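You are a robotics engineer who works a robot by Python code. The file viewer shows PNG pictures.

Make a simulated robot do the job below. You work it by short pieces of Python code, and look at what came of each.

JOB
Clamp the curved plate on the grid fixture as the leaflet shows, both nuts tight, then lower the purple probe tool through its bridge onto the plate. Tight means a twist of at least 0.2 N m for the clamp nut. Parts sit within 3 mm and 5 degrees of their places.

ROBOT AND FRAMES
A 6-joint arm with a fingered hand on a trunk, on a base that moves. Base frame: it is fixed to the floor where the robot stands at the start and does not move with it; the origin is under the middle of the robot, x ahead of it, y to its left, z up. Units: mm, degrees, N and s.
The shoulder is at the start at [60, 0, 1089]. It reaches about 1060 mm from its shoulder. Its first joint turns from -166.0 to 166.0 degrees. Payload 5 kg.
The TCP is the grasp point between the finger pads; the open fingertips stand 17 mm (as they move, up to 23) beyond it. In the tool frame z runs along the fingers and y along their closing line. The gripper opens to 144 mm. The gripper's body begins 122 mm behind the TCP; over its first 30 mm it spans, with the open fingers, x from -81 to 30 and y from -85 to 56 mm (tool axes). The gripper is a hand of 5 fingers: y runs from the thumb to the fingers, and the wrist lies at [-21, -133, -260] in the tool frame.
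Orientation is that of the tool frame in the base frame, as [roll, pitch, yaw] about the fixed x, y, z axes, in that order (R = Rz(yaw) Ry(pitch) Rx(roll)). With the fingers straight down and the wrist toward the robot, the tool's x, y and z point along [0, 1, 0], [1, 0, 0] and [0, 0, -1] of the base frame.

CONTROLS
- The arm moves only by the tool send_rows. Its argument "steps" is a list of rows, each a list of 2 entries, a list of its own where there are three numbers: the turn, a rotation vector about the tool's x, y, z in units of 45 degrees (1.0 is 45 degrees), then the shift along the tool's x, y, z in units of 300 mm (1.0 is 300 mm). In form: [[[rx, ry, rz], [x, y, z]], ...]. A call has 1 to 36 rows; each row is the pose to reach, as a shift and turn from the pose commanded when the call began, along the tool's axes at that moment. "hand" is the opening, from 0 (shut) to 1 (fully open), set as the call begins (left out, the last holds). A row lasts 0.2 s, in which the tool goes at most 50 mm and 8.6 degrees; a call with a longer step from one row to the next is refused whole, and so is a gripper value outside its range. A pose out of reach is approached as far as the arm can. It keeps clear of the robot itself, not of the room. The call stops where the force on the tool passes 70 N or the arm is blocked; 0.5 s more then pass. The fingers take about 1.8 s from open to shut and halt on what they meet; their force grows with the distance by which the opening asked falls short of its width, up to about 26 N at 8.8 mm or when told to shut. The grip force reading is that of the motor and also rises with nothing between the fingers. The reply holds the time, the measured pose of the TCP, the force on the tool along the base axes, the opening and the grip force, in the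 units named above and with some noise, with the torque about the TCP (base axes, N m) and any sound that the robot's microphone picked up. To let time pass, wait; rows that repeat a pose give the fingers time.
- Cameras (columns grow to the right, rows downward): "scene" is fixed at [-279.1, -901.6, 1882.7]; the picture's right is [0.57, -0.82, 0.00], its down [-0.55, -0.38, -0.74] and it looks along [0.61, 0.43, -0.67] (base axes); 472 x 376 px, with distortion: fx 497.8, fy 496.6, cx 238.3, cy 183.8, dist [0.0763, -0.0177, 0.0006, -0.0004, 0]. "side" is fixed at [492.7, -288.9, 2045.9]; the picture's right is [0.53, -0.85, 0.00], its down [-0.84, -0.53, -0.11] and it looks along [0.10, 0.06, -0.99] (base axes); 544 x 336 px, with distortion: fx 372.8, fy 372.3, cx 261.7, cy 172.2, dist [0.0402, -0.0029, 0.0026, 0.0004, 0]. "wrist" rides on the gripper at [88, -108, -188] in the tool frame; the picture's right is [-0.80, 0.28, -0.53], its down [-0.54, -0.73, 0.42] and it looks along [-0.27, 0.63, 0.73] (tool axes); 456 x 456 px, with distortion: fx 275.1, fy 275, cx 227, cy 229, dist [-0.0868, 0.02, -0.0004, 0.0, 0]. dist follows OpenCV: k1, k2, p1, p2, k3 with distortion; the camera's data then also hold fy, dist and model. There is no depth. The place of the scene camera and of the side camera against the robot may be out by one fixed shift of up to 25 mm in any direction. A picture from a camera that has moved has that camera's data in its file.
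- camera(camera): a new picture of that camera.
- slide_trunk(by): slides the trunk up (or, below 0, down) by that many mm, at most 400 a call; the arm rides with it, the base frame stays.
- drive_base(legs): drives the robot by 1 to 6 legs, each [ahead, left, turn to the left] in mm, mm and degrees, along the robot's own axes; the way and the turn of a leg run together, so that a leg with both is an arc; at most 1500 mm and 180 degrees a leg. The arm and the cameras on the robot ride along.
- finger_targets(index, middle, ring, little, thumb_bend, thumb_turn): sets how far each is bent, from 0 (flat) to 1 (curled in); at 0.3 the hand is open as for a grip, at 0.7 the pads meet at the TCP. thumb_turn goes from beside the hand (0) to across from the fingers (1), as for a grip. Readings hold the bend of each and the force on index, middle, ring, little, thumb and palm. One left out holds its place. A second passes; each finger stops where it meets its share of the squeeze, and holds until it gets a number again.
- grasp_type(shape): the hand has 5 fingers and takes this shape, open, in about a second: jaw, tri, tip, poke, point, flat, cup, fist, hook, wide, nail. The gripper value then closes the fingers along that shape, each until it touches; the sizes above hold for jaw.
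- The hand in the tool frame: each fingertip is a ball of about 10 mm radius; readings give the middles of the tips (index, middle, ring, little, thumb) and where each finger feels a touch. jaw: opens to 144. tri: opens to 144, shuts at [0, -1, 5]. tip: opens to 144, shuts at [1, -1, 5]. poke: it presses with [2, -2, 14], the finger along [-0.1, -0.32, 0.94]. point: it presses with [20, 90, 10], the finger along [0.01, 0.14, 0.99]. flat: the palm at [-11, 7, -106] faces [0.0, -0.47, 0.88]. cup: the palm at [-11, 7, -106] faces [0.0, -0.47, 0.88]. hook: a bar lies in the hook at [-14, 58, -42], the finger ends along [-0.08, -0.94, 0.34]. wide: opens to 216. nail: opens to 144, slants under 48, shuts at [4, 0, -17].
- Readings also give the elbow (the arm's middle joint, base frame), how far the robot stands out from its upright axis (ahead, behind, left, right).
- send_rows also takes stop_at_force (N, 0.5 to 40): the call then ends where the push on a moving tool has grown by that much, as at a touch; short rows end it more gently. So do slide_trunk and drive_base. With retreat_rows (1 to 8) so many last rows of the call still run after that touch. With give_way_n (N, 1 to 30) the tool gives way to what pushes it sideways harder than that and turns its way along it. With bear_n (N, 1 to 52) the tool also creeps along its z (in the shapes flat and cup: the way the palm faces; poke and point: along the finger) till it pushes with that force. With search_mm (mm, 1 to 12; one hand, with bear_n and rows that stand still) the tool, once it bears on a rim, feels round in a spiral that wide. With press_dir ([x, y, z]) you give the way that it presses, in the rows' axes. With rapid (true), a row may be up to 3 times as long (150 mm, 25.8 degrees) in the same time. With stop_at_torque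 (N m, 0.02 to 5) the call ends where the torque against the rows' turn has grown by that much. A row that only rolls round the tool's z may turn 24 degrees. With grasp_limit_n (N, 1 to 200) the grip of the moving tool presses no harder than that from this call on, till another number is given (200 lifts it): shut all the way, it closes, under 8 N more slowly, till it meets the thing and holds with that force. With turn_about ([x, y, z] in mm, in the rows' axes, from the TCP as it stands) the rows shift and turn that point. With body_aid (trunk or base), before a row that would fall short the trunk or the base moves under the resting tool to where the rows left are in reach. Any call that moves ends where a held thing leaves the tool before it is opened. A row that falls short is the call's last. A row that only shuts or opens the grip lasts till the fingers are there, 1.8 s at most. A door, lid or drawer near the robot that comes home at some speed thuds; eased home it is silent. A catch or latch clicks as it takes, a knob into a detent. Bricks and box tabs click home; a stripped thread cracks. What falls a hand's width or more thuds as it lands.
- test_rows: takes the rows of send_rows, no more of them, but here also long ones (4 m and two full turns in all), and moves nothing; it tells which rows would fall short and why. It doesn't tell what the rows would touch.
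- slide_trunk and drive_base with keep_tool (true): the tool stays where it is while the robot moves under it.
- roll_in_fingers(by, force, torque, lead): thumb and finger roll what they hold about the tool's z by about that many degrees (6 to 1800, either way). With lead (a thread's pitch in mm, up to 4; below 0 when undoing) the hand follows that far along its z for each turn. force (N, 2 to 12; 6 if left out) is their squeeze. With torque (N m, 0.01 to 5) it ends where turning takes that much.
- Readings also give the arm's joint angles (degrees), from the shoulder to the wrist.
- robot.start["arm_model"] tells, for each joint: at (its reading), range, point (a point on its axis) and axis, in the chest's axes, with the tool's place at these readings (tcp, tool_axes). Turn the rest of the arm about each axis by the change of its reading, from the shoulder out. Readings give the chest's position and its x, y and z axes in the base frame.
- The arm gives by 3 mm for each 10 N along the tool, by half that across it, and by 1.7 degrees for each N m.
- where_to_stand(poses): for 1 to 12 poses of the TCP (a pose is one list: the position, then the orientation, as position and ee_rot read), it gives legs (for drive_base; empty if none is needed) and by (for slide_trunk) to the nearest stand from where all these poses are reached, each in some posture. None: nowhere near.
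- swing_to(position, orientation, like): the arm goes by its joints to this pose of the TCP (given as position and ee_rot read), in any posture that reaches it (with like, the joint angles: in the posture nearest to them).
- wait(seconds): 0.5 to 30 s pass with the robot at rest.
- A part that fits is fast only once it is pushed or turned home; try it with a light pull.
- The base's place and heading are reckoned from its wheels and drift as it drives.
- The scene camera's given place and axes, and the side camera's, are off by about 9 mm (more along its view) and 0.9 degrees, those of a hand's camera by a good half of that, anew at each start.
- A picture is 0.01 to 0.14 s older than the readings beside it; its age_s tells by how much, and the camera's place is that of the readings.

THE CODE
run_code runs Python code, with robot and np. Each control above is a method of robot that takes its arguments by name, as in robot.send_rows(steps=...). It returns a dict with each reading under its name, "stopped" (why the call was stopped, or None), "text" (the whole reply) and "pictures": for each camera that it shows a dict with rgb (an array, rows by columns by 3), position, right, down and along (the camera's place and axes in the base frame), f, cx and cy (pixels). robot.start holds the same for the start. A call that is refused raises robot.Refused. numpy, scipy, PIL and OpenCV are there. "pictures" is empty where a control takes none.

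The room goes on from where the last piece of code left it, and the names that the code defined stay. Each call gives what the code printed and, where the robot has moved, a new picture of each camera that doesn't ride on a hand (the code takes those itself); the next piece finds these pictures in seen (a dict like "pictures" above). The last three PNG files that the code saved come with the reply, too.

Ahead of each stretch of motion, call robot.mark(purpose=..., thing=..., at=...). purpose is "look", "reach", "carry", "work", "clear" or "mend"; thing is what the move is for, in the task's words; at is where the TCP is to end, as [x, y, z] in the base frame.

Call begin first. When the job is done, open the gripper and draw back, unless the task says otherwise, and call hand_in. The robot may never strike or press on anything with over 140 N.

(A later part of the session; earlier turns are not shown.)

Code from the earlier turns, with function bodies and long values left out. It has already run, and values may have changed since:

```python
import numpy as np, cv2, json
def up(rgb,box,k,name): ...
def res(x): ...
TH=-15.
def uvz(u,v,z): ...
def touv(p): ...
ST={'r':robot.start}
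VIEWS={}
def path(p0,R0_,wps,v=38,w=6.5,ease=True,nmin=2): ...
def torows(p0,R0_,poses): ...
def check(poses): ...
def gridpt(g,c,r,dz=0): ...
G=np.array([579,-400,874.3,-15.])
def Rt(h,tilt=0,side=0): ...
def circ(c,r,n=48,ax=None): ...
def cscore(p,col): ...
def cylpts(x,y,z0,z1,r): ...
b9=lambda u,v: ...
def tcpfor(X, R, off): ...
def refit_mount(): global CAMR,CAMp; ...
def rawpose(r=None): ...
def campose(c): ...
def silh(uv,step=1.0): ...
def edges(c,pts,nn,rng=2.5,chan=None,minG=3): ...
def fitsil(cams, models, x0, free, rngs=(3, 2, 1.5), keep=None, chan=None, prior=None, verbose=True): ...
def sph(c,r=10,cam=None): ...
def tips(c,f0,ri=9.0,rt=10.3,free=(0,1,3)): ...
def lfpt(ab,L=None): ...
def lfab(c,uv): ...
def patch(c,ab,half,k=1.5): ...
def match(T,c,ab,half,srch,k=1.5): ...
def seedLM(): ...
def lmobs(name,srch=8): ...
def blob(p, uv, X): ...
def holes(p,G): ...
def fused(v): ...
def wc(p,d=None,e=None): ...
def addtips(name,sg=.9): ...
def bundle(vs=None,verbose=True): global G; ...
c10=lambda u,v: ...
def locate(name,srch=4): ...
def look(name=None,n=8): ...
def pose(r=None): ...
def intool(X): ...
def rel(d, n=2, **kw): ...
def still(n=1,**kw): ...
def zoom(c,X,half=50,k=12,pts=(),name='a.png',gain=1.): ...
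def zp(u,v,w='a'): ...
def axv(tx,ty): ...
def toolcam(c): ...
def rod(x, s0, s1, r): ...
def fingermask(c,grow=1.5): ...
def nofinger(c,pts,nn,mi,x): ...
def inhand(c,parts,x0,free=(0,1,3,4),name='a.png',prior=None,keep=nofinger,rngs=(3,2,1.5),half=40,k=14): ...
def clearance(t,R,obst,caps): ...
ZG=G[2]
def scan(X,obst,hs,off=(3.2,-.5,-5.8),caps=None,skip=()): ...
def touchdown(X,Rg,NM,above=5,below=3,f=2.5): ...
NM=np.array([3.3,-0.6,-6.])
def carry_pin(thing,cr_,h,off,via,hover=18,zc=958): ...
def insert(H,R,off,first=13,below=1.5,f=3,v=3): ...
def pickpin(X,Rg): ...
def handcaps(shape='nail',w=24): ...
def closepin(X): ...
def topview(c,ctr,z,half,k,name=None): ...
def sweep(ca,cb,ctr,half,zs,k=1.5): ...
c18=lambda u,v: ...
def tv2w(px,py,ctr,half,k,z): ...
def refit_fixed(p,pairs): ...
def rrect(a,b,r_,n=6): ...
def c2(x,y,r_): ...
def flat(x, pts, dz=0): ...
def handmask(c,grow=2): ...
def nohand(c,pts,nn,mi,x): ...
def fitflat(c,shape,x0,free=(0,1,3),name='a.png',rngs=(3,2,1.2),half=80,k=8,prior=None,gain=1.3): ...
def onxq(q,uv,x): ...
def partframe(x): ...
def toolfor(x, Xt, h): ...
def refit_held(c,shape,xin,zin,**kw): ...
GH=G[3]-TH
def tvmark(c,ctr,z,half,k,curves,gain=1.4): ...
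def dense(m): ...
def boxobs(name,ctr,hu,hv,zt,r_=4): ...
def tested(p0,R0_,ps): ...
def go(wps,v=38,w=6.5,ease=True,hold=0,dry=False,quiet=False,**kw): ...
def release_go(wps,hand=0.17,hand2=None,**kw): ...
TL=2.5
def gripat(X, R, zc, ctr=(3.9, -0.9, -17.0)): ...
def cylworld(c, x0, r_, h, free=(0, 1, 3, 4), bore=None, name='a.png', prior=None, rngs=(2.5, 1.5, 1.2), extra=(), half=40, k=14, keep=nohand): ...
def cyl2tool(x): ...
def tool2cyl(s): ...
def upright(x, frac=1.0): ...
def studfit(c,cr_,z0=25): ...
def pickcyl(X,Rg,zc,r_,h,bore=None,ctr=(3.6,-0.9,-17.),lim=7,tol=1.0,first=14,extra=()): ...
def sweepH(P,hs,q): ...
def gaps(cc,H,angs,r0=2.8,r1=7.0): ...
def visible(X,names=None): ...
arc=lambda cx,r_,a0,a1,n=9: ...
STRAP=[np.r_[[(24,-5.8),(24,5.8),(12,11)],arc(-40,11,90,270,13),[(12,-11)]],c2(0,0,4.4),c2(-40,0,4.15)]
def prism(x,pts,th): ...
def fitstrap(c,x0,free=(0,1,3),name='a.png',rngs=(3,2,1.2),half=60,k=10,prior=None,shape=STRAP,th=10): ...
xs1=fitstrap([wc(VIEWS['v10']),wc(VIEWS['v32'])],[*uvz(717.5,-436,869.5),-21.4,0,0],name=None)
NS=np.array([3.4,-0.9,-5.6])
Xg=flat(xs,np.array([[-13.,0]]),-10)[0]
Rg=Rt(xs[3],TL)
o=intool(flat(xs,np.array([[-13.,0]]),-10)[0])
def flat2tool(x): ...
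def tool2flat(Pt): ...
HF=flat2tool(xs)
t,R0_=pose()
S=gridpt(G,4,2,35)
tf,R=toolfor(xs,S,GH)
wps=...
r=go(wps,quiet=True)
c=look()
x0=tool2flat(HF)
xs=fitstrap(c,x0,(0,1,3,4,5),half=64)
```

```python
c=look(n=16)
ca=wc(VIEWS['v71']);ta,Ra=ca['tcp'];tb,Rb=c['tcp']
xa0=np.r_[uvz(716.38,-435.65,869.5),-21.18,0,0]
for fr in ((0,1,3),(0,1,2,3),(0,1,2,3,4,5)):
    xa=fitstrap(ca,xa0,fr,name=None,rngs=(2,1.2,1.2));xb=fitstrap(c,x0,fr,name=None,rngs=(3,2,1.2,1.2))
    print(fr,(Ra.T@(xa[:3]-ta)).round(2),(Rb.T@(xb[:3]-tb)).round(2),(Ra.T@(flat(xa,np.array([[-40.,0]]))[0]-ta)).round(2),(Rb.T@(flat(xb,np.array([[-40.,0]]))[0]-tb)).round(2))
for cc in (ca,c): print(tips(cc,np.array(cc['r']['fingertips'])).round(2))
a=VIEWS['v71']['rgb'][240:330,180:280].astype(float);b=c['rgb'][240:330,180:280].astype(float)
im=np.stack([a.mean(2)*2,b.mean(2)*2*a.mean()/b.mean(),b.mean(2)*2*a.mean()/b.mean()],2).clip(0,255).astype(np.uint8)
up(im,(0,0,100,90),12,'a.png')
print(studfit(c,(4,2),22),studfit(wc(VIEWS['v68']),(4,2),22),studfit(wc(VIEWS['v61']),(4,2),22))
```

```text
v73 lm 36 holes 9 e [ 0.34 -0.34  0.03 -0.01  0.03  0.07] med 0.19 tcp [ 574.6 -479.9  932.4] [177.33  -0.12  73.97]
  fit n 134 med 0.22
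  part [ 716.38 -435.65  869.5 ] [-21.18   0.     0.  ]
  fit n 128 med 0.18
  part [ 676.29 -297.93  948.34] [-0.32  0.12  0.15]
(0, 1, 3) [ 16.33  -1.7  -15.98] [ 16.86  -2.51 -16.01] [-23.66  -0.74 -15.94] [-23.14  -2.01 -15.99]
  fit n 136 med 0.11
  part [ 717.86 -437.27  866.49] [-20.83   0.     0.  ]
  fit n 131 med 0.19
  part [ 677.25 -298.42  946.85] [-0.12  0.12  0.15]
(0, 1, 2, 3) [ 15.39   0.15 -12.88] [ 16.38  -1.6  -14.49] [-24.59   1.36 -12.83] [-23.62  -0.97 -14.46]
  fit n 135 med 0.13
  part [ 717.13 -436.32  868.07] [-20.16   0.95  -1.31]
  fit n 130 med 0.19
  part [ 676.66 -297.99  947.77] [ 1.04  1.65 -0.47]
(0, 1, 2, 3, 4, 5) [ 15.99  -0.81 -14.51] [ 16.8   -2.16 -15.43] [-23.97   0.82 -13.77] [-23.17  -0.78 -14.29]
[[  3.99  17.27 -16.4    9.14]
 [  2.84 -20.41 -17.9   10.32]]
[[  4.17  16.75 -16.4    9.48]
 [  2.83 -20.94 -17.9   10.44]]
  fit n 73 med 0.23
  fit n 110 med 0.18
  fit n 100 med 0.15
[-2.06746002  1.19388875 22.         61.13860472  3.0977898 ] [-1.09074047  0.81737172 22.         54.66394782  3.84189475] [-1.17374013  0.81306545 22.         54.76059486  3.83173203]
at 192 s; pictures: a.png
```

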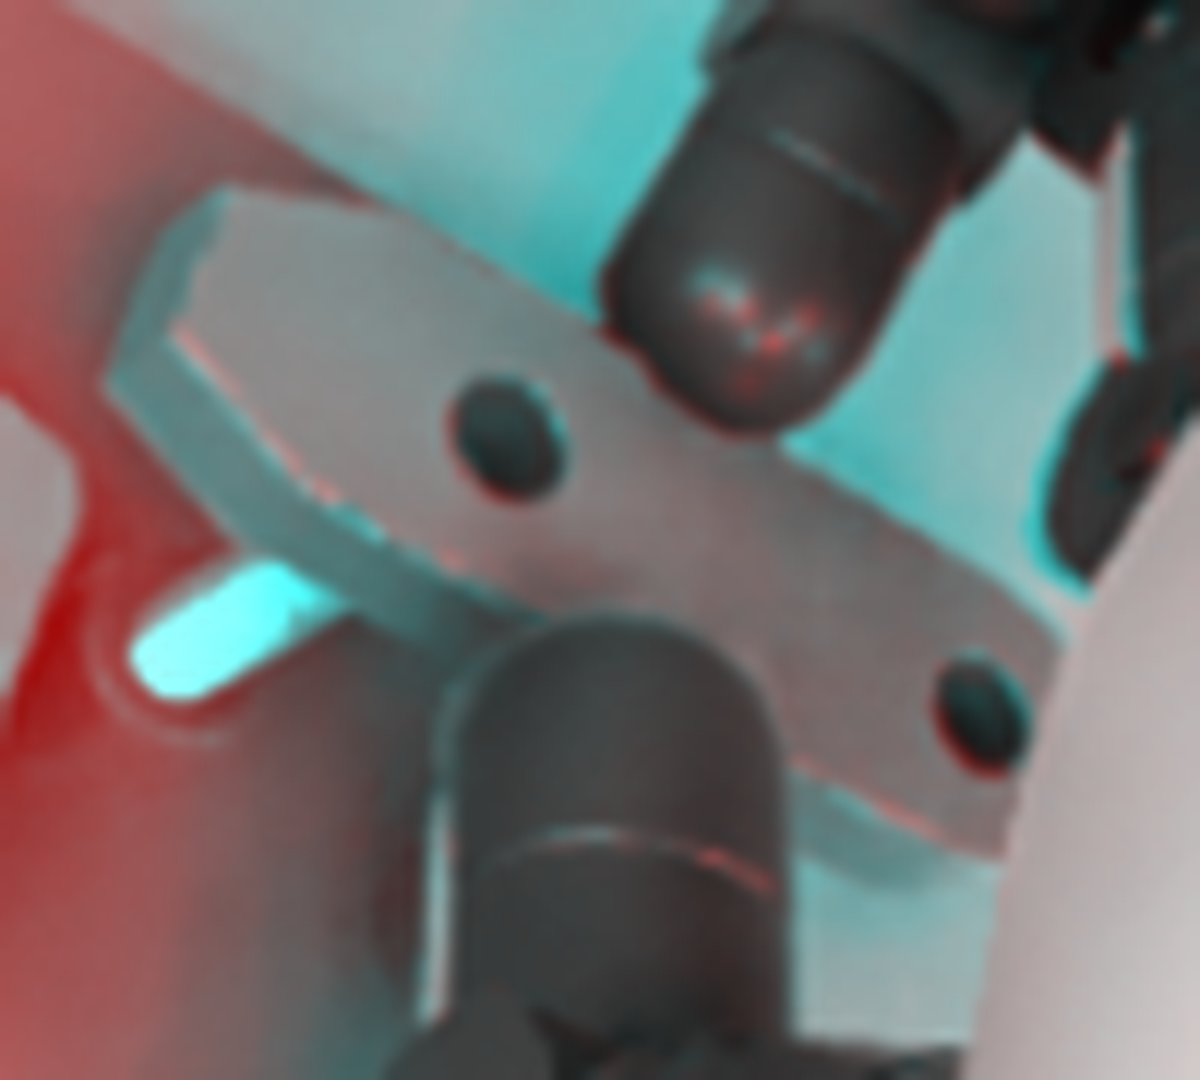

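```python
t,R=pose()
xs=x0.copy();xs[:3]=t+R@np.array([16.65,-2.15,-15.45]);xs[3]=0.2;xs[4]=0.5;xs[5]=0
HF=flat2tool(xs)
tf,Rn=toolfor(xs,S,GH);print(tf-t)
r=go([(tf+[0,0,31],Rn,1.5),(tf+[0,0,24],Rn,2.4),(tf+[0,0,9],Rn,5)],ease=False,stop_at_force=2,quiet=True)
c=look();x0=tool2flat(HF);xs=fitstrap(c,x0,(0,1,3,4),half=64);print(x0-np.r_[S,GH,0,0],xs-np.r_[S,GH,0,0])
```

```text
[  0.09318016  -1.15140165 -33.19977848]
t 194.4 pos [574.1, -480.8, 907.3] rot [177.3, 0.5, 73.9] F [0.4, 0.0, -1.0] T [0.01, -0.01, 0.01] w 15.8 gf 9.7 stop None
    finger forces: [7.2, 0.0, 0.0, 0.0, 7.1, 0.0]
    touch: [[4.7, 9.1, -15.9], -, -, -, [3.9, -13.4, -14.9]]
    joints allow a turn about the tool's z of: [10.0, -90.0]
v74 lm 27 holes 9 e [ 0.22  0.38  0.62 -0.    0.05  0.09] med 0.23 tcp [ 574.5 -480.7  907.7] [177.34   0.47  73.95]
  fit n 122 med 0.2
  part [ 676.72 -298.95  922.92] [-2.55 -3.43 -0.02]
[-0.22746327  0.34100639  8.48069661 -0.04999118 -0.09434446 -0.0210904 ] [-0.27974898  0.22209118  8.48069661 -2.77413104 -3.42511398 -0.0210904 ]
at 194 s; pictures: scene, side, a.png
```

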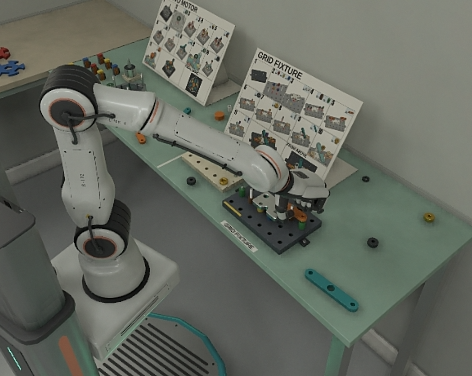

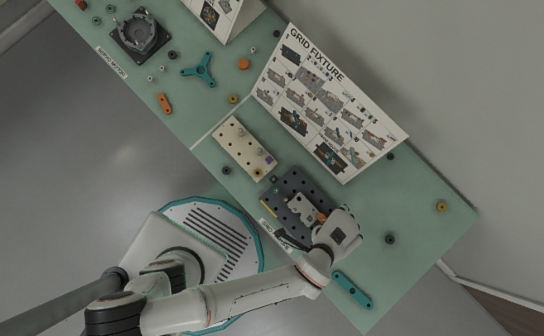

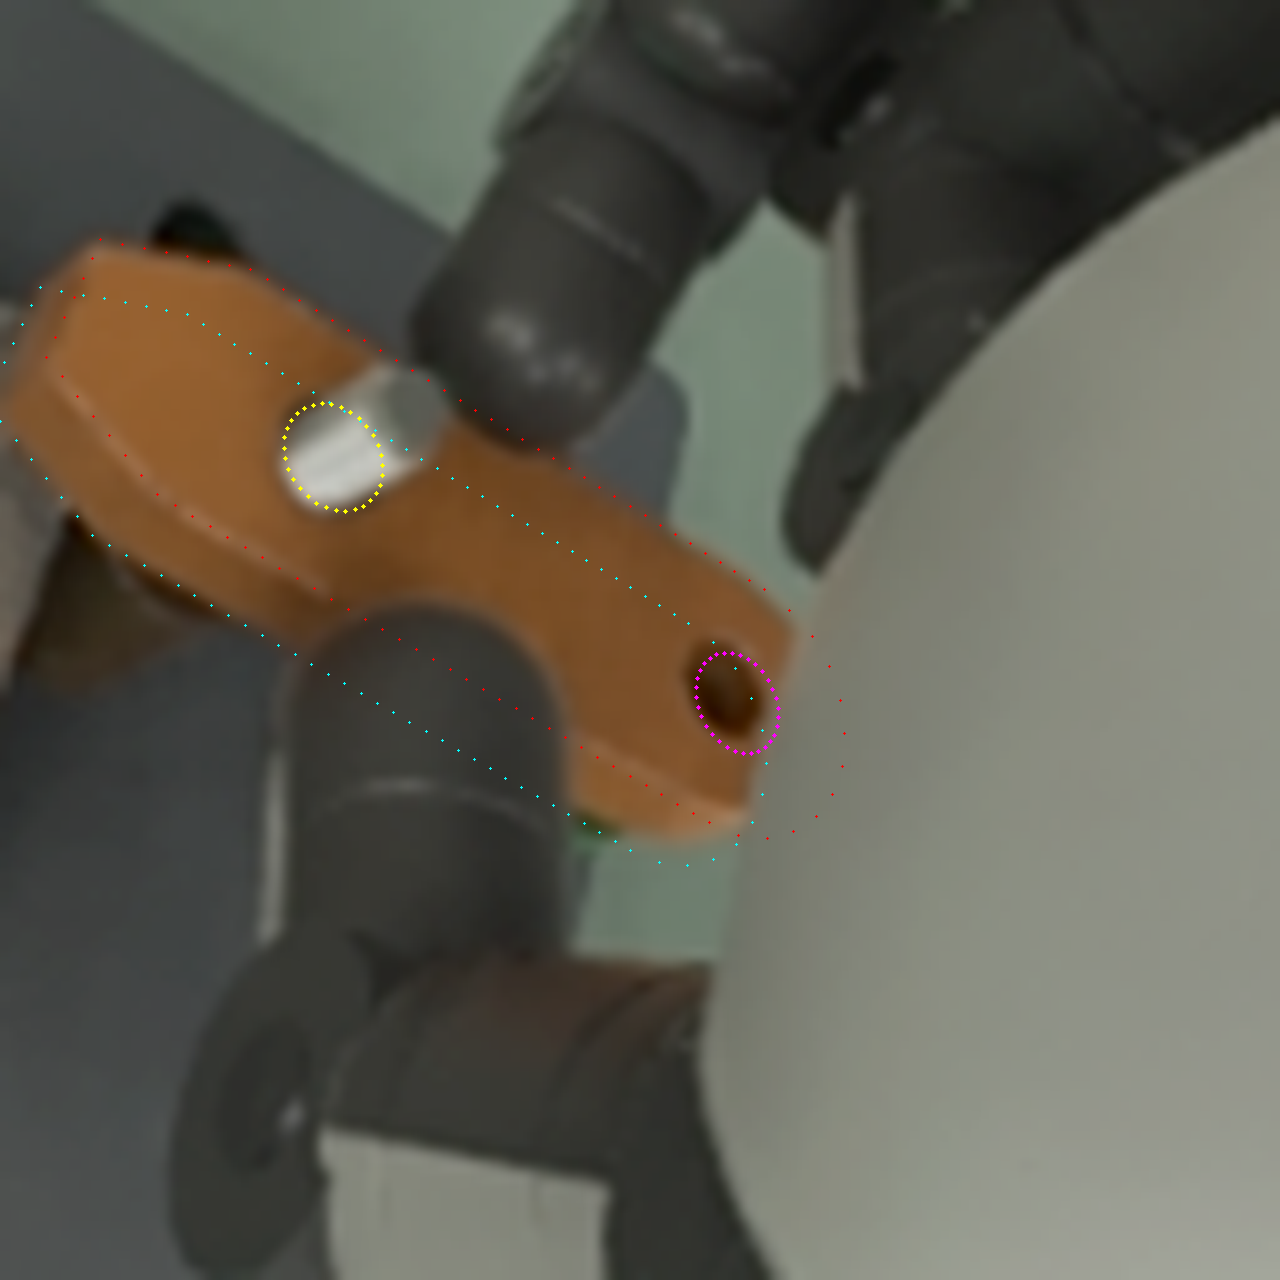

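```python
def holectr(c,X,r_=4.2,ax=None):
    x=fitsil([c],[lambda x:circ(x[:3],x[3])],np.r_[X,r_],(0,1,3),rngs=(2.5,1.5,1.2),verbose=False);return x
E0=flat(x0,np.array([[-40.,0]]))[0]
e=holectr(c,E0);Hh=gridpt(G,5,2);print(e[:3]-Hh,e[3],E0-Hh,intool(e[:3]))
for n in ('v71','v73'):
    cc=wc(VIEWS[n]);t_,R_=cc['tcp'];e_=holectr(cc,t_+R_@intool(E0));print(n,(R_.T@(e_[:3]-t_)).round(2))
# where is the heel pin really
for n in ('v69','v70','v71'):
    cc=wc(VIEWS[n]);print(fitsil([cc],[lambda x:cylpts(x[0],x[1],ZG,ZG+25,8.5),lambda x:circ(np.r_[x[:2],ZG+25],8.5)],Hh[:2],(0,1))-Hh[:2])
```

```text
[-0.18052244  0.1689394  43.54656153] 3.9261985141787754 [-0.26120605  0.34992069 43.54656153] [-23.49166099  -1.18056287 -15.14000511]
v71 [-24.1   -0.29 -15.1 ]
v73 [-23.58  -1.12 -15.14]
  fit n 146 med 0.33
[-0.19356896 -0.14747034]
  fit n 189 med 0.44
[-0.20612453 -0.11335019]
  fit n 168 med 0.41
[-0.36477735  0.14704735]
at 194 s; pictures: none, as the robot has not moved
```

```python
r=rel([0,-.1,-10.5],4,stop_at_force=3)
c=look();x0=tool2flat(HF);print(x0-np.r_[S,GH,0,0]);zoom(c,flat(x0,STRAP[0]).mean(0),64,10,[flat(np.r_[S,GH,0,0],p_) for p_ in STRAP],'a.png',1.3)
```

```text
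t 196.0 pos [574.2, -480.7, 899.5] rot [177.3, 0.5, 73.9] F [-0.4, 0.5, 0.1] T [0.01, -0.01, 0.0] w 15.8 gf 10.3 stop stopped in row 4: the force on the tool changed by as much as was asked; the commanded pose now lies on the row's line, as far along as the tool got
    finger forces: [7.4, 0.1, 0.1, 0.0, 7.6, 0.0]
    touch: [[4.1, 9.2, -15.2], -, -, -, [2.6, -12.9, -14.3]]
    joints allow a turn about the tool's z of: [10.0, -90.0]
    stopped in row 4: the force on the tool changed by as much as was asked; the commanded pose now lies on the row's line, as far along as the tool got
v75 lm 26 holes 9 e [ 0.52  0.11  0.11 -0.02 -0.02  0.03] med 0.28 tcp [ 575.  -481.3  899.4] [177.3    0.55  73.96]
[ 0.31188604 -0.2030712   0.17778442 -0.03779418 -0.16959825  0.01938819]
at 196 s; pictures: scene, side, a.png
```

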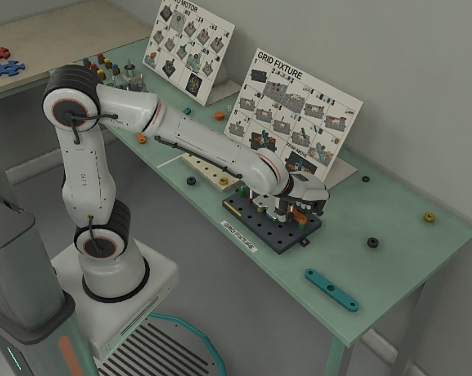

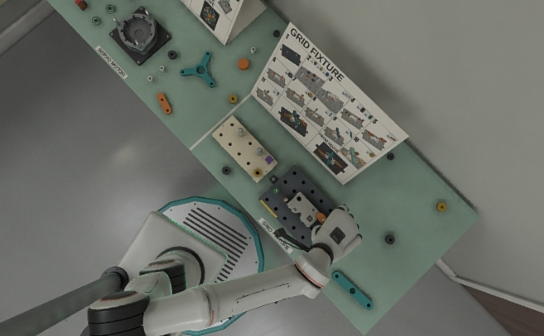

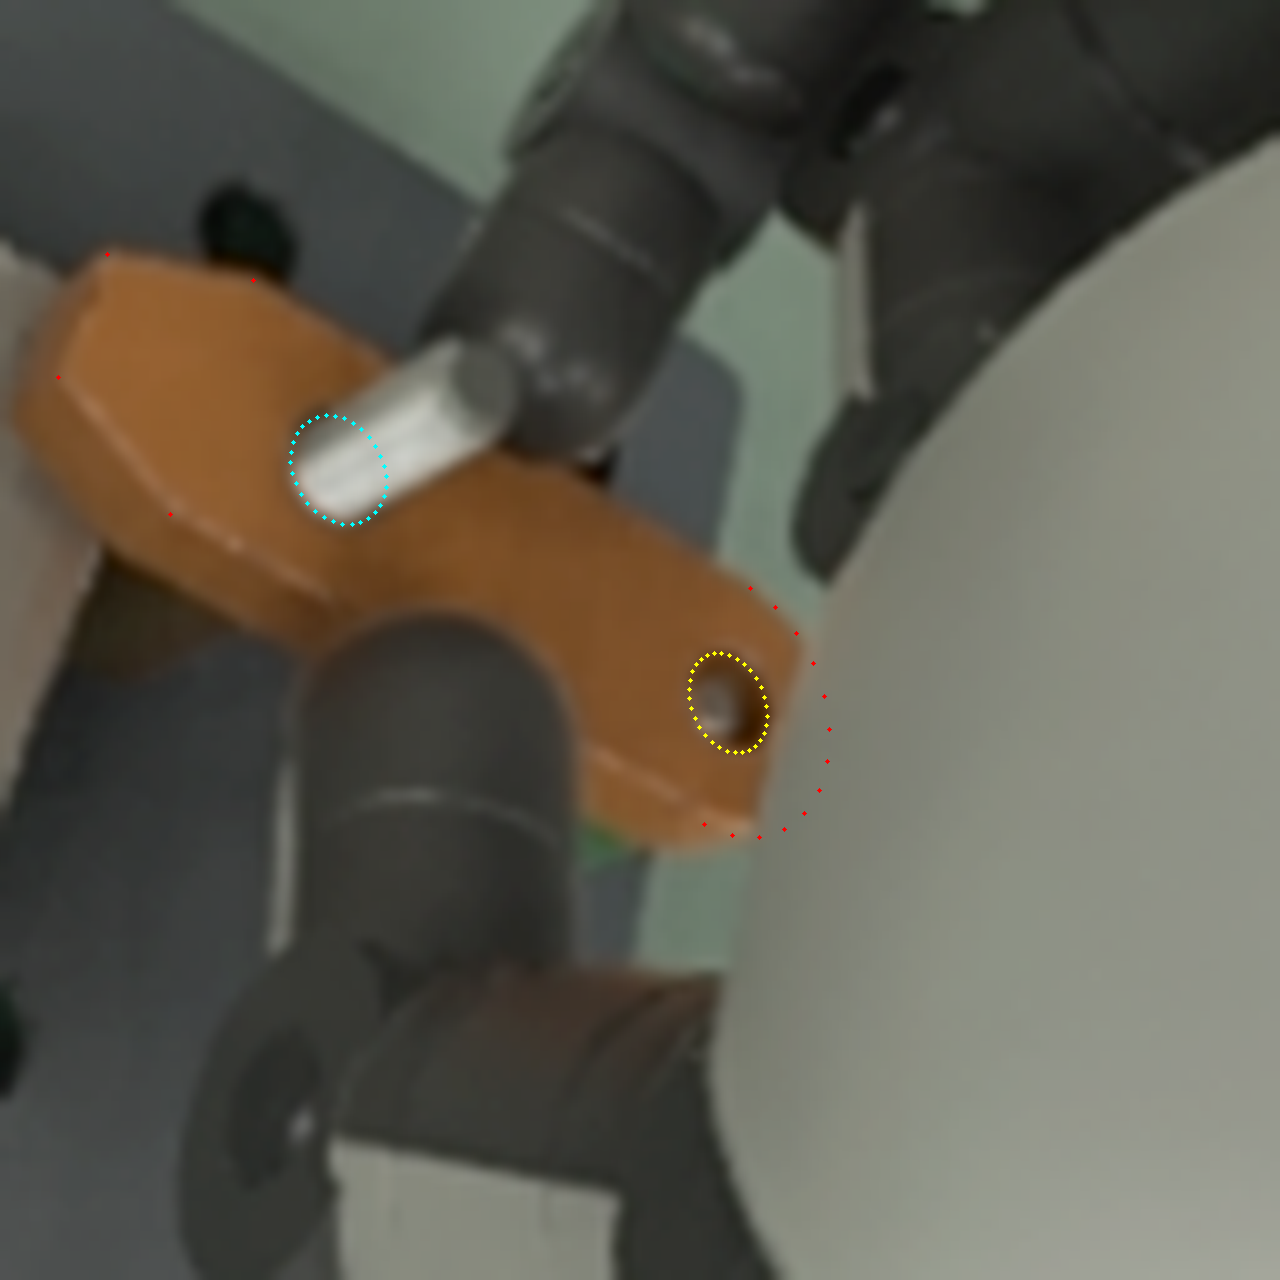

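```python
xs2=np.r_[uvz(572.7,324.2,869.5),-16.4,0,0]
t,R=pose();Xg=flat(xs2,np.array([[-13.,0]]),-10)[0];Rg=Rt(xs2[3]+180,TL);tg=tcpfor(Xg,Rg,NS)
wpsA=[(t+[0,0,14],R,7),(np.r_[t[:2],948],R,25),(uvz(680,-190,972),Rt(25,TL)),(uvz(660,-20,975),Rt(70,TL)),(uvz(600,220,950),Rt(135,TL)),(tg+[0,0,42],Rg,25),(tg+[0,0,20],Rg,14)]
ps=path(t,R,wpsA,38,7.5);print(len(ps));w_,dq,Q=check(ps);print(w_,dq,Q[::3].round(),Q[-1].round())
print(robot.test_rows(steps=torows(t,R,ps+[(tg,Rg),(tg,Rt(166,TL))]))['text'])
SLp=gridpt(G,1,1,35);Rl=Rt(GH,TL);tl=tcpfor(SLp,Rl,[-9.6,-1.7,-15.5])
ps2=[(t+[0,0,40],R),(uvz(660,-230,950),Rt(10,TL)),(tl+[0,0,55],Rt(15,TL)),(tl+[0,0,42],Rl),(tl+[0,0,35],Rl),(tl,Rl),(tl+[0,0,45],Rl),(tl+[0,0,55],Rl),(tl+[0,0,65],Rl)]
print(check(ps2)[2].round());print(robot.test_rows(steps=torows(t,R,ps2))['text'])
```

```text
35
1.7398759405185043e-11 5.391759501370956 [[  51.   -4.    0.  129.   39.   34.  -81.]
 [  51.   -6.    0.  128.   34.   37.  -76.]
 [  48.  -10.    0.  125.   28.   46.  -78.]
 [  39.  -11.    0.  125.   28.   57.  -93.]
 [  31.   -9.    0.  123.   26.   66. -105.]
 [  23.   -5.    0.  119.   23.   74. -116.]
 [  13.   -1.    0.  114.   19.   82. -126.]
 [   3.    6.    0.  108.   15.   89. -135.]
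 [  -7.   14.    0.   99.   10.   96. -144.]
 [ -16.   23.    0.   89.    3.  104. -153.]
 [ -25.   34.    0.   78.   -4.  112. -164.]
 [ -25.   36.    0.   78.   -3.  110. -166.]] [ -25.   37.    0.   78.   -3.  109. -165.]
Traceback (most recent call last):
  File "code108", line 5, in <module>
    print(robot.test_rows(steps=torows(t,R,ps+[(tg,Rg),(tg,Rt(166,TL))]))['text'])
          ~~~~~~~~~~~~~~~^^^^^^^^^^^^^^^^^^^^^^^^^^^^^^^^^^^^^^^^^^^^^^^^
Refused: the rows must be a list of 1 to 36 entries
at 196 s; pictures: none, as the robot has not moved
```

```python
print(robot.test_rows(steps=torows(t,R,ps[::2]+[(tg,Rg),(tg,Rt(166,TL))]))['text'])
SLp=gridpt(G,1,1,35);Rl=Rt(GH,TL);tl=tcpfor(SLp,Rl,[-9.6,-1.7,-15.5])
ps2=[(t+[0,0,40],R),(uvz(660,-230,950),Rt(10,TL)),(tl+[0,0,55],Rt(15,TL)),(tl+[0,0,42],Rl),(tl+[0,0,35],Rl),(tl,Rl),(tl+[0,0,45],Rl),(tl+[0,0,55],Rl),(tl+[0,0,65],Rl)]
print(check(ps2)[2].round());print(robot.test_rows(steps=torows(t,R,ps2))['text'])
```

```text
every row is in reach
fingertips at the last pose, as now bent (base frame): [[615.0, 161.0, 870.0], [644.0, 163.0, 936.0], [659.0, 183.0, 946.0], [667.0, 197.0, 953.0], [649.0, 143.0, 870.0]]
[[ 51.  -7.   0. 126.  31.  39. -74.]
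 [ 44. -15.   0. 132.  29.  44. -78.]
 [ 38. -22.   0. 137.  27.  45. -74.]
 [ 31. -25.   0. 141.  15.  32. -42.]
 [ 31. -24.   0. 142.  16.  31. -42.]
 [ 31. -21.   0. 145.  24.  24. -48.]
 [ 31. -25.   0. 141.  14.  33. -41.]
 [ 31. -26.   0. 140.  13.  34. -41.]
 [ 31. -26.   0. 139.  11.  36. -40.]]
would fall short: row 4, 5, 7, 8, 9 (row 4: the arm would meet the robot's body; short by 5.0 mm and 5.0 degrees; the last pose is in reach with the trunk moved by 50.0 mm; with body_aid the robot looks for a place from which the rows are in reach)
fingertips at the last pose, as now bent (base frame): [[590.0, -330.0, 980.0], [563.0, -339.0, 1047.0], [553.0, -362.0, 1056.0], [549.0, -377.0, 1063.0], [553.0, -321.0, 981.0]]
at 196 s; pictures: scene, side
```

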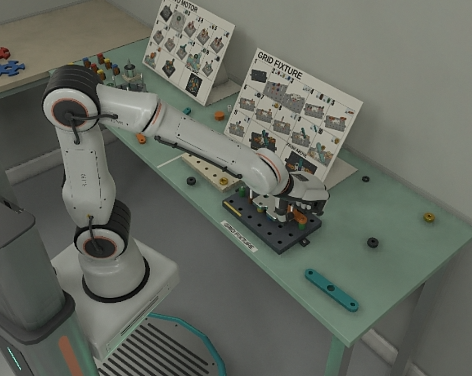

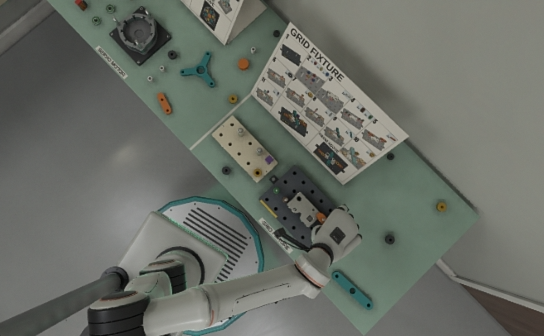

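```python
def okpose(lst,pre=None):
    t,R=pose();pre=pre or [(t+[0,0,40],R),(uvz(660,-230,950),Rt(20,TL))]
    a=robot.test_rows(steps=torows(t,R,pre+lst))['text'].split('\n')[0];return a[:70]
for h in (0.2,4,8,12):
    Rl=Rt(h,TL);tl=tcpfor(SLp,Rl,[-9.6,-1.7,-15.5]);L=[(tl+[0,0,dz],Rl) for dz in (0,5,10,15,20,25,30,35,42,50,60)]
    print(h,check(L)[2][:,1].round(1),check(L)[2][0,3].round(1),okpose(L))
```

```text
0.2 [-21.3 -21.8 -22.3 -22.8 -23.2 -23.7 -24.1 -24.5 -25.  -25.6 -26.2] 144.6 would fall short: row 11, 12, 13 (row 11: the arm would meet the robot
4 [-20.6 -21.1 -21.6 -22.  -22.5 -22.9 -23.3 -23.7 -24.2 -24.8 -25.5] 144.1 would fall short: row 12, 13 (row 12: the arm would meet the robot's b
8 [-19.6 -20.1 -20.6 -21.1 -21.5 -22.  -22.4 -22.8 -23.3 -23.9 -24.5] 143.4 would fall short: row 13 (row 13: the arm would meet the robot's body;
12 [-18.6 -19.1 -19.5 -20.  -20.4 -20.9 -21.3 -21.7 -22.2 -22.8 -23.4] 142.5 every row is in reach
at 196 s; pictures: scene, side
```

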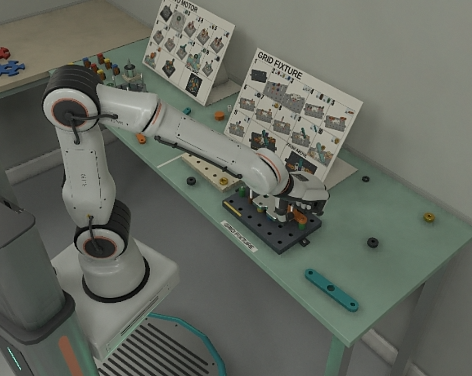

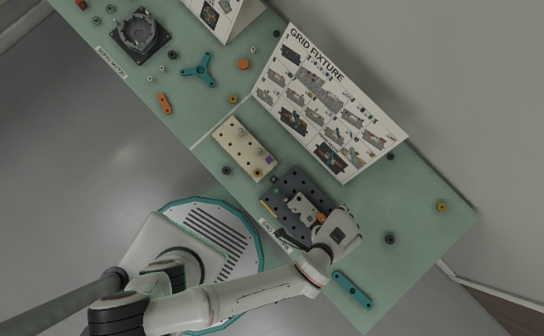

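```python
ST['thing']='orange strap';ST['next']='second orange strap'
r=release_go(wpsA,hand=0.225,v=42,w=7.6)
c=look();print(r['fingertips']);up(c['rgb'],(0,0,456,456),2,'c.png')
xs=fitstrap(c,xs2,rngs=(5,3,2,1.2));print(xs-xs2,intool(flat(xs,np.array([[-13.,0]]),-10)[0]))
```

```text
rows 35 ikerr 0.0 maxdq 5 minJ2 -11.0 minJ6 34.0 maxJ4 129.0 qend [ -25.   37.    0.   78.   -3.  109. -165.]
t 197.5 pos [574.5, -481.4, 898.6] rot [177.3, 0.5, 73.9] F [-0.6, 0.0, -0.3] T [0.0, -0.02, -0.01] w 32.2 gf 0.1 stop None
    mean force: [0.34, -0.15, 0.35]
    finger forces: [0.1, 0.1, 0.0, 0.1, 0.0, 0.0]
    joints allow a turn about the tool's z of: [10.0, -90.0]
t 205.7 pos [632.7, 156.6, 873.3] rot [177.5, -0.1, -121.8] F [0.4, -0.4, -0.3] T [0.04, 0.01, -0.02] w 32.2 gf 0.0 stop None
    finger forces: [0.1, 0.1, 0.1, 0.0, 0.1, 0.0]
    joints allow a turn about the tool's z of: [100.0, 0.0]
v76 lm 0 holes 0 e [0. 0. 0. 0. 0. 0.] med 0 tcp [633.1 157.  872.5] [ 177.49   -0.01 -121.78]
[[3.1, 25.7, -15.8], [-12.5, -4.6, -66.8], [-35.0, -9.7, -79.1], [-52.4, -11.6, -87.9], [2.9, -26.8, -17.4]]
  fit n 207 med 0.35
  part [574.34 323.32 869.5 ] [-17.37   0.     0.  ]
[ 1.35251014 -1.27639473  0.         -0.97352936  0.          0.        ] [ 4.58340019 -1.47088055 12.99595946]
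at 206 s; pictures: scene, side, c.png, a.png
```

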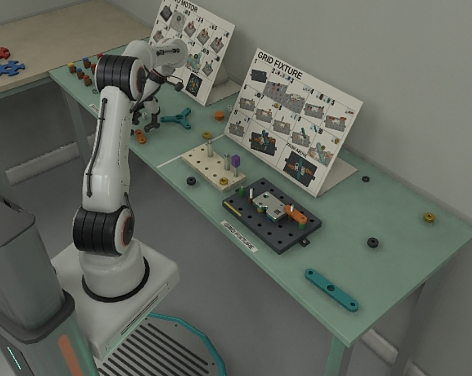

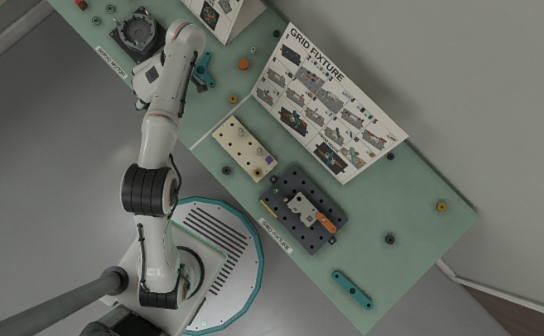

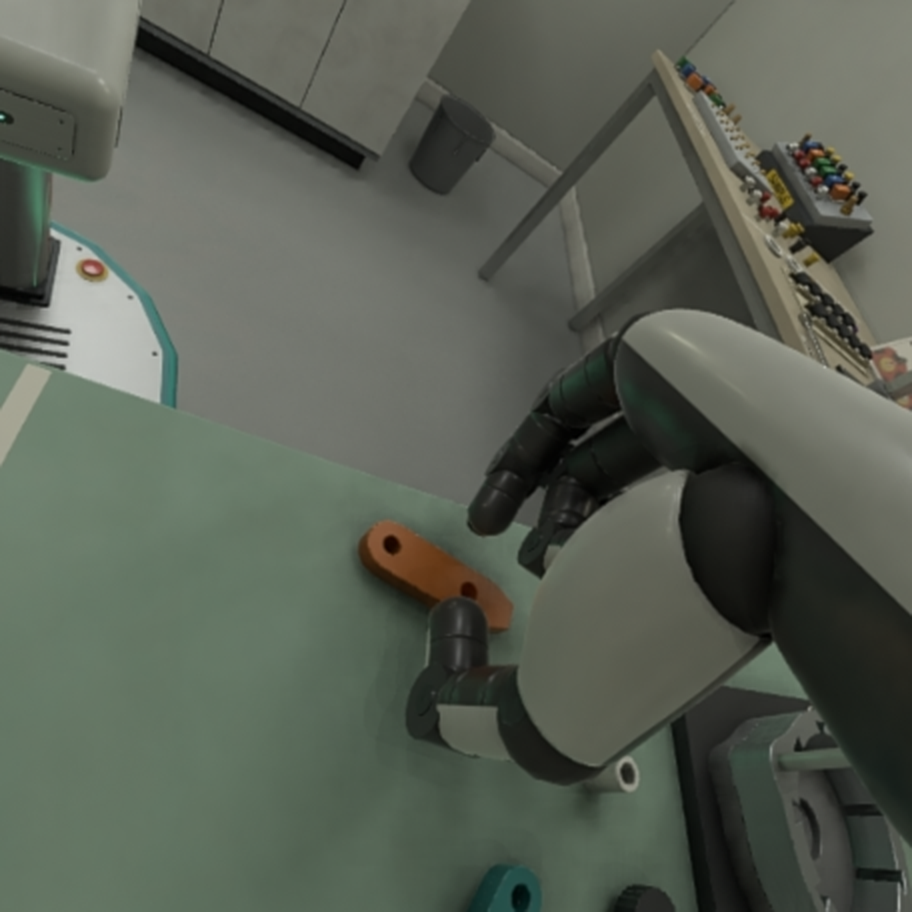

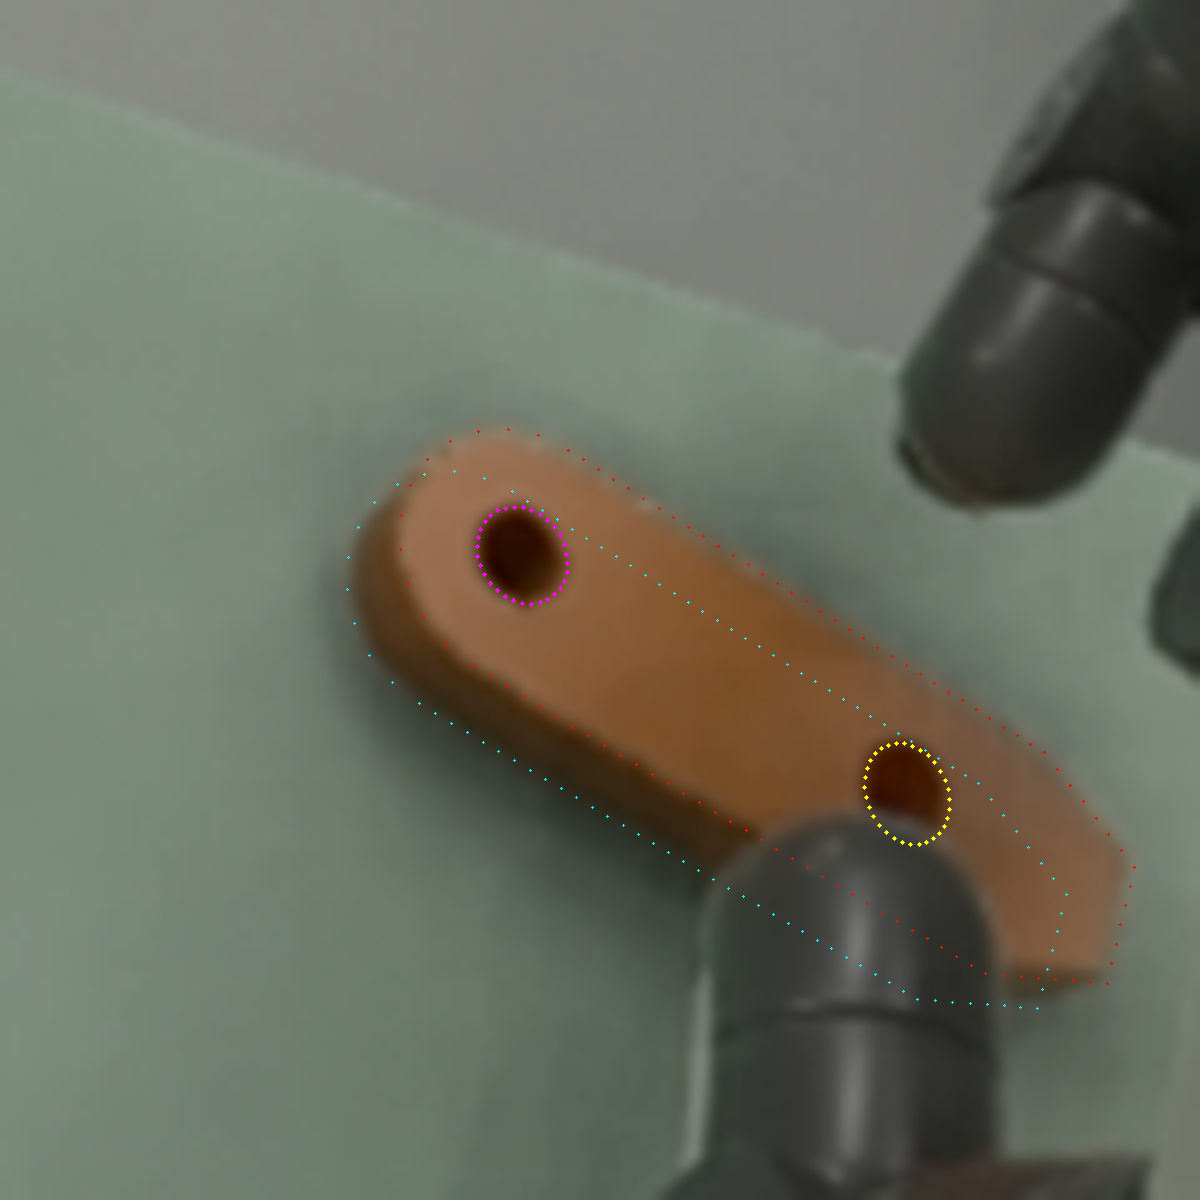

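```python
Xg=flat(xs,np.array([[-13.,0]]),-10)[0];Rg=Rt(xs[3]+180,TL)
r=touchdown(Xg,Rg,NS,above=11,below=3,f=2.5)
c=look();xs=fitstrap(c,xs,name='b.png');o=intool(flat(xs,np.array([[-13.,0]]),-10)[0]);print(o)
assert r['stopped'] and -7.5<o[2]<-3 and abs(o[1]+.9)<2.5
r=still(1,hand=0,grasp_limit_n=10,bear_n=2.5)
c=look();print(r['fingertips']);xs=fitstrap(c,xs);print(intool(xs[:3]))
```

```text
t 207.7 pos [631.3, 155.6, 854.4] rot [177.5, -0.2, -122.3] F [0.3, -0.1, 0.0] T [-0.02, 0.01, 0.01] w 31.9 gf 0.0 stop stopped in row 7: the force on the tool changed by as much as was asked; the commanded pose now lies on the row's line, as far along as the tool got
    finger forces: [0.2, 0.1, 0.0, 0.0, 0.7, 0.1]
    touch: [-, -, -, -, [3.0, -27.9, -6.9]]
    joints allow a turn about the tool's z of: [100.0, 0.0]
    stopped in row 7: the force on the tool changed by as much as was asked; the commanded pose now lies on the row's line, as far along as the tool got
v77 lm 0 holes 0 e [0. 0. 0. 0. 0. 0.] med 0 tcp [632.3 156.6 854. ] [ 177.52   -0.13 -122.28]
  fit n 201 med 0.27
  part [573.86 324.38 869.5 ] [-16.75   0.     0.  ]
[ 2.93256618 -0.54472666 -5.49352844]
t 209.6 pos [630.7, 155.8, 854.7] rot [177.5, -0.2, -122.4] F [-1.7, -0.7, 3.7] T [-0.03, -0.01, 0.05] w 16.6 gf 9.6 stop None
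    finger forces: [9.7, 0.0, 0.1, 0.0, 9.2, 0.0]
    touch: [[4.6, 9.3, -13.4], -, -, -, [2.6, -12.3, -14.6]]
    joints allow a turn about the tool's z of: [100.0, 0.0]
v78 lm 0 holes 0 e [0. 0. 0. 0. 0. 0.] med 0 tcp [631.5 155.5 854.1] [ 177.54   -0.22 -122.41]
[[4.0, 17.1, -16.6], [-12.8, -4.9, -81.0], [-34.6, -9.7, -91.1], [-52.1, -8.7, -98.0], [3.3, -20.7, -17.9]]
  fit n 156 med 0.22
  part [574.82 323.81 869.5 ] [-16.56   0.     0.  ]
[-11.13465184  -1.12283391 -15.51503904]
at 210 s; pictures: scene, side, b.png, a.png
```

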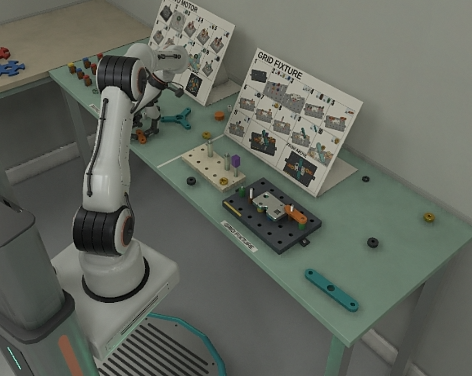

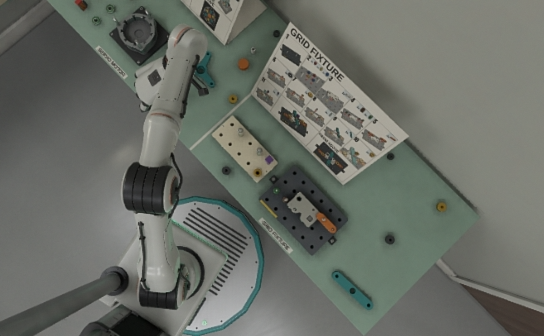

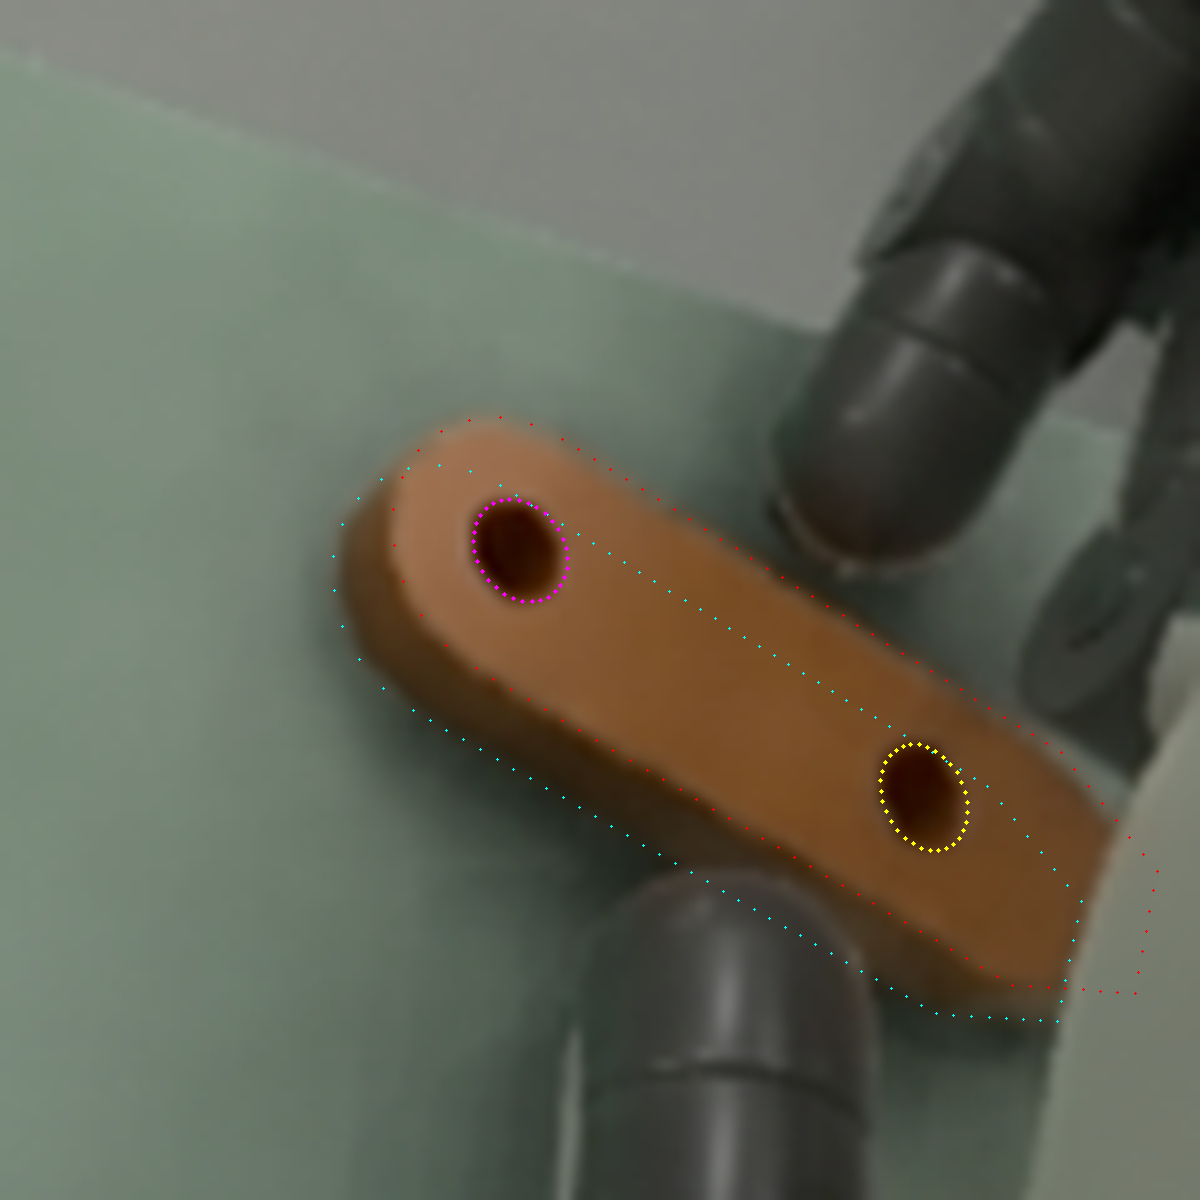

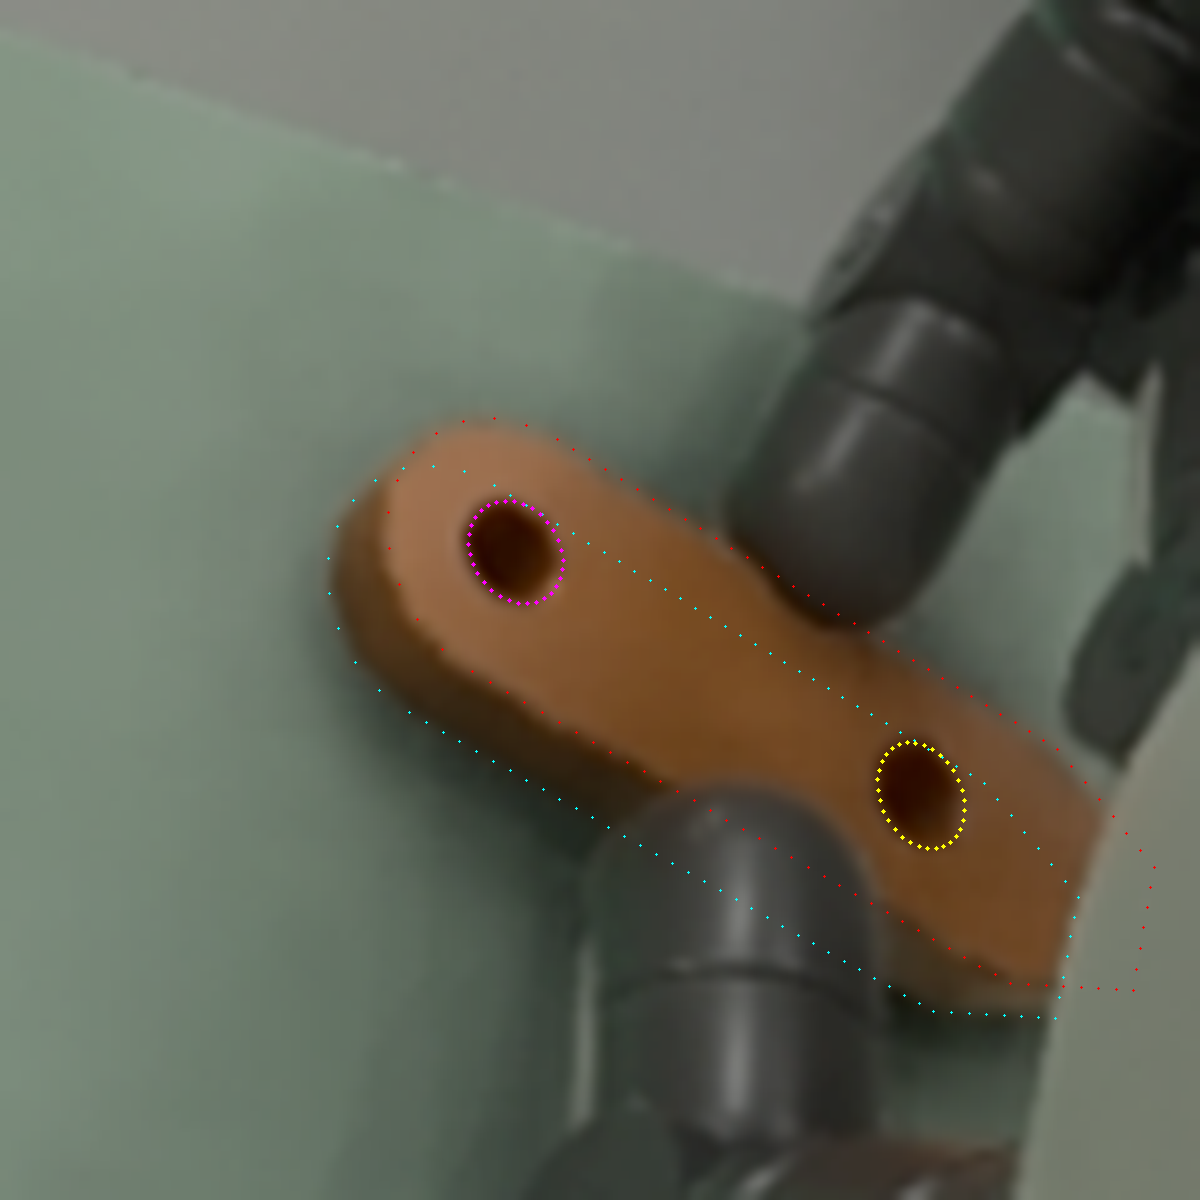

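```python
HF=flat2tool(xs)
t,R0_=pose();S=gridpt(G,1,1,35);tf,R=toolfor(xs,S,GH+180+9)
wps=[(t+[0,0,16],R0_,8),(np.r_[t[:2],895],R0_,22),(uvz(610,220,950),Rt(135,TL)),(uvz(665,-20,976),Rt(62,TL)),(uvz(648,-140,962),Rt(24,TL)),(tf+[0,0,43],R,15),(tf+[0,0,36],R,8)]
go(wps,dry=True,v=42,w=7.6)
robot.mark(purpose='carry',thing='second orange strap',at=list(map(float,tf)))
r=go(wps,quiet=True,v=42,w=7.6)
c=look();print(r['fingertips']);up(c['rgb'],(0,0,456,456),2,'c.png')
x0=tool2flat(HF);xs=fitstrap(c,x0,(0,1,3),half=64);print(x0-np.r_[S,GH,0,0],xs-np.r_[S,GH,0,0],intool(xs[:3]))
```

```text
rows 32 ikerr 0.0 maxdq 8 minJ2 -23.0 minJ6 37.0 maxJ4 140.0 qend [ 35. -23.   0. 140.  26.  37. -63.]
t 217.1 pos [573.4, -327.5, 932.1] rot [177.6, -0.3, 83.9] F [0.1, 1.0, -1.0] T [0.04, 0.0, -0.04] w 15.5 gf 10.0 stop None
    finger forces: [7.5, 0.0, 0.0, 0.0, 7.3, 0.0]
    touch: [[4.4, 9.4, -15.1], -, -, -, [2.5, -13.2, -15.7]]
    joints allow a turn about the tool's z of: [0.0, -100.0]
v79 lm 79 holes 9 e [ 0.41  0.38 -0.02  0.09 -0.06  0.07] med 0.13 tcp [ 573.8 -327.   931.8] [177.54  -0.38  83.91]
[[4.0, 17.1, -16.6], [-12.7, -2.0, -83.1], [-36.2, -5.4, -92.7], [-52.3, -7.9, -100.4], [4.2, -21.3, -18.2]]
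  fit n 156 med 0.23
  part [ 637.55 -178.2   947.18] [-171.9    -0.17    0.  ]
[   2.36870793   -0.04912662   32.73761025 -170.46585046   -0.16613294    0.0006245 ] [   1.21356999    0.76210502   32.73761025 -172.12666782   -0.16613294    0.0006245 ] [-10.45059714  -2.35659717 -15.56339005]
at 217 s; pictures: scene, side, c.png, a.png
```

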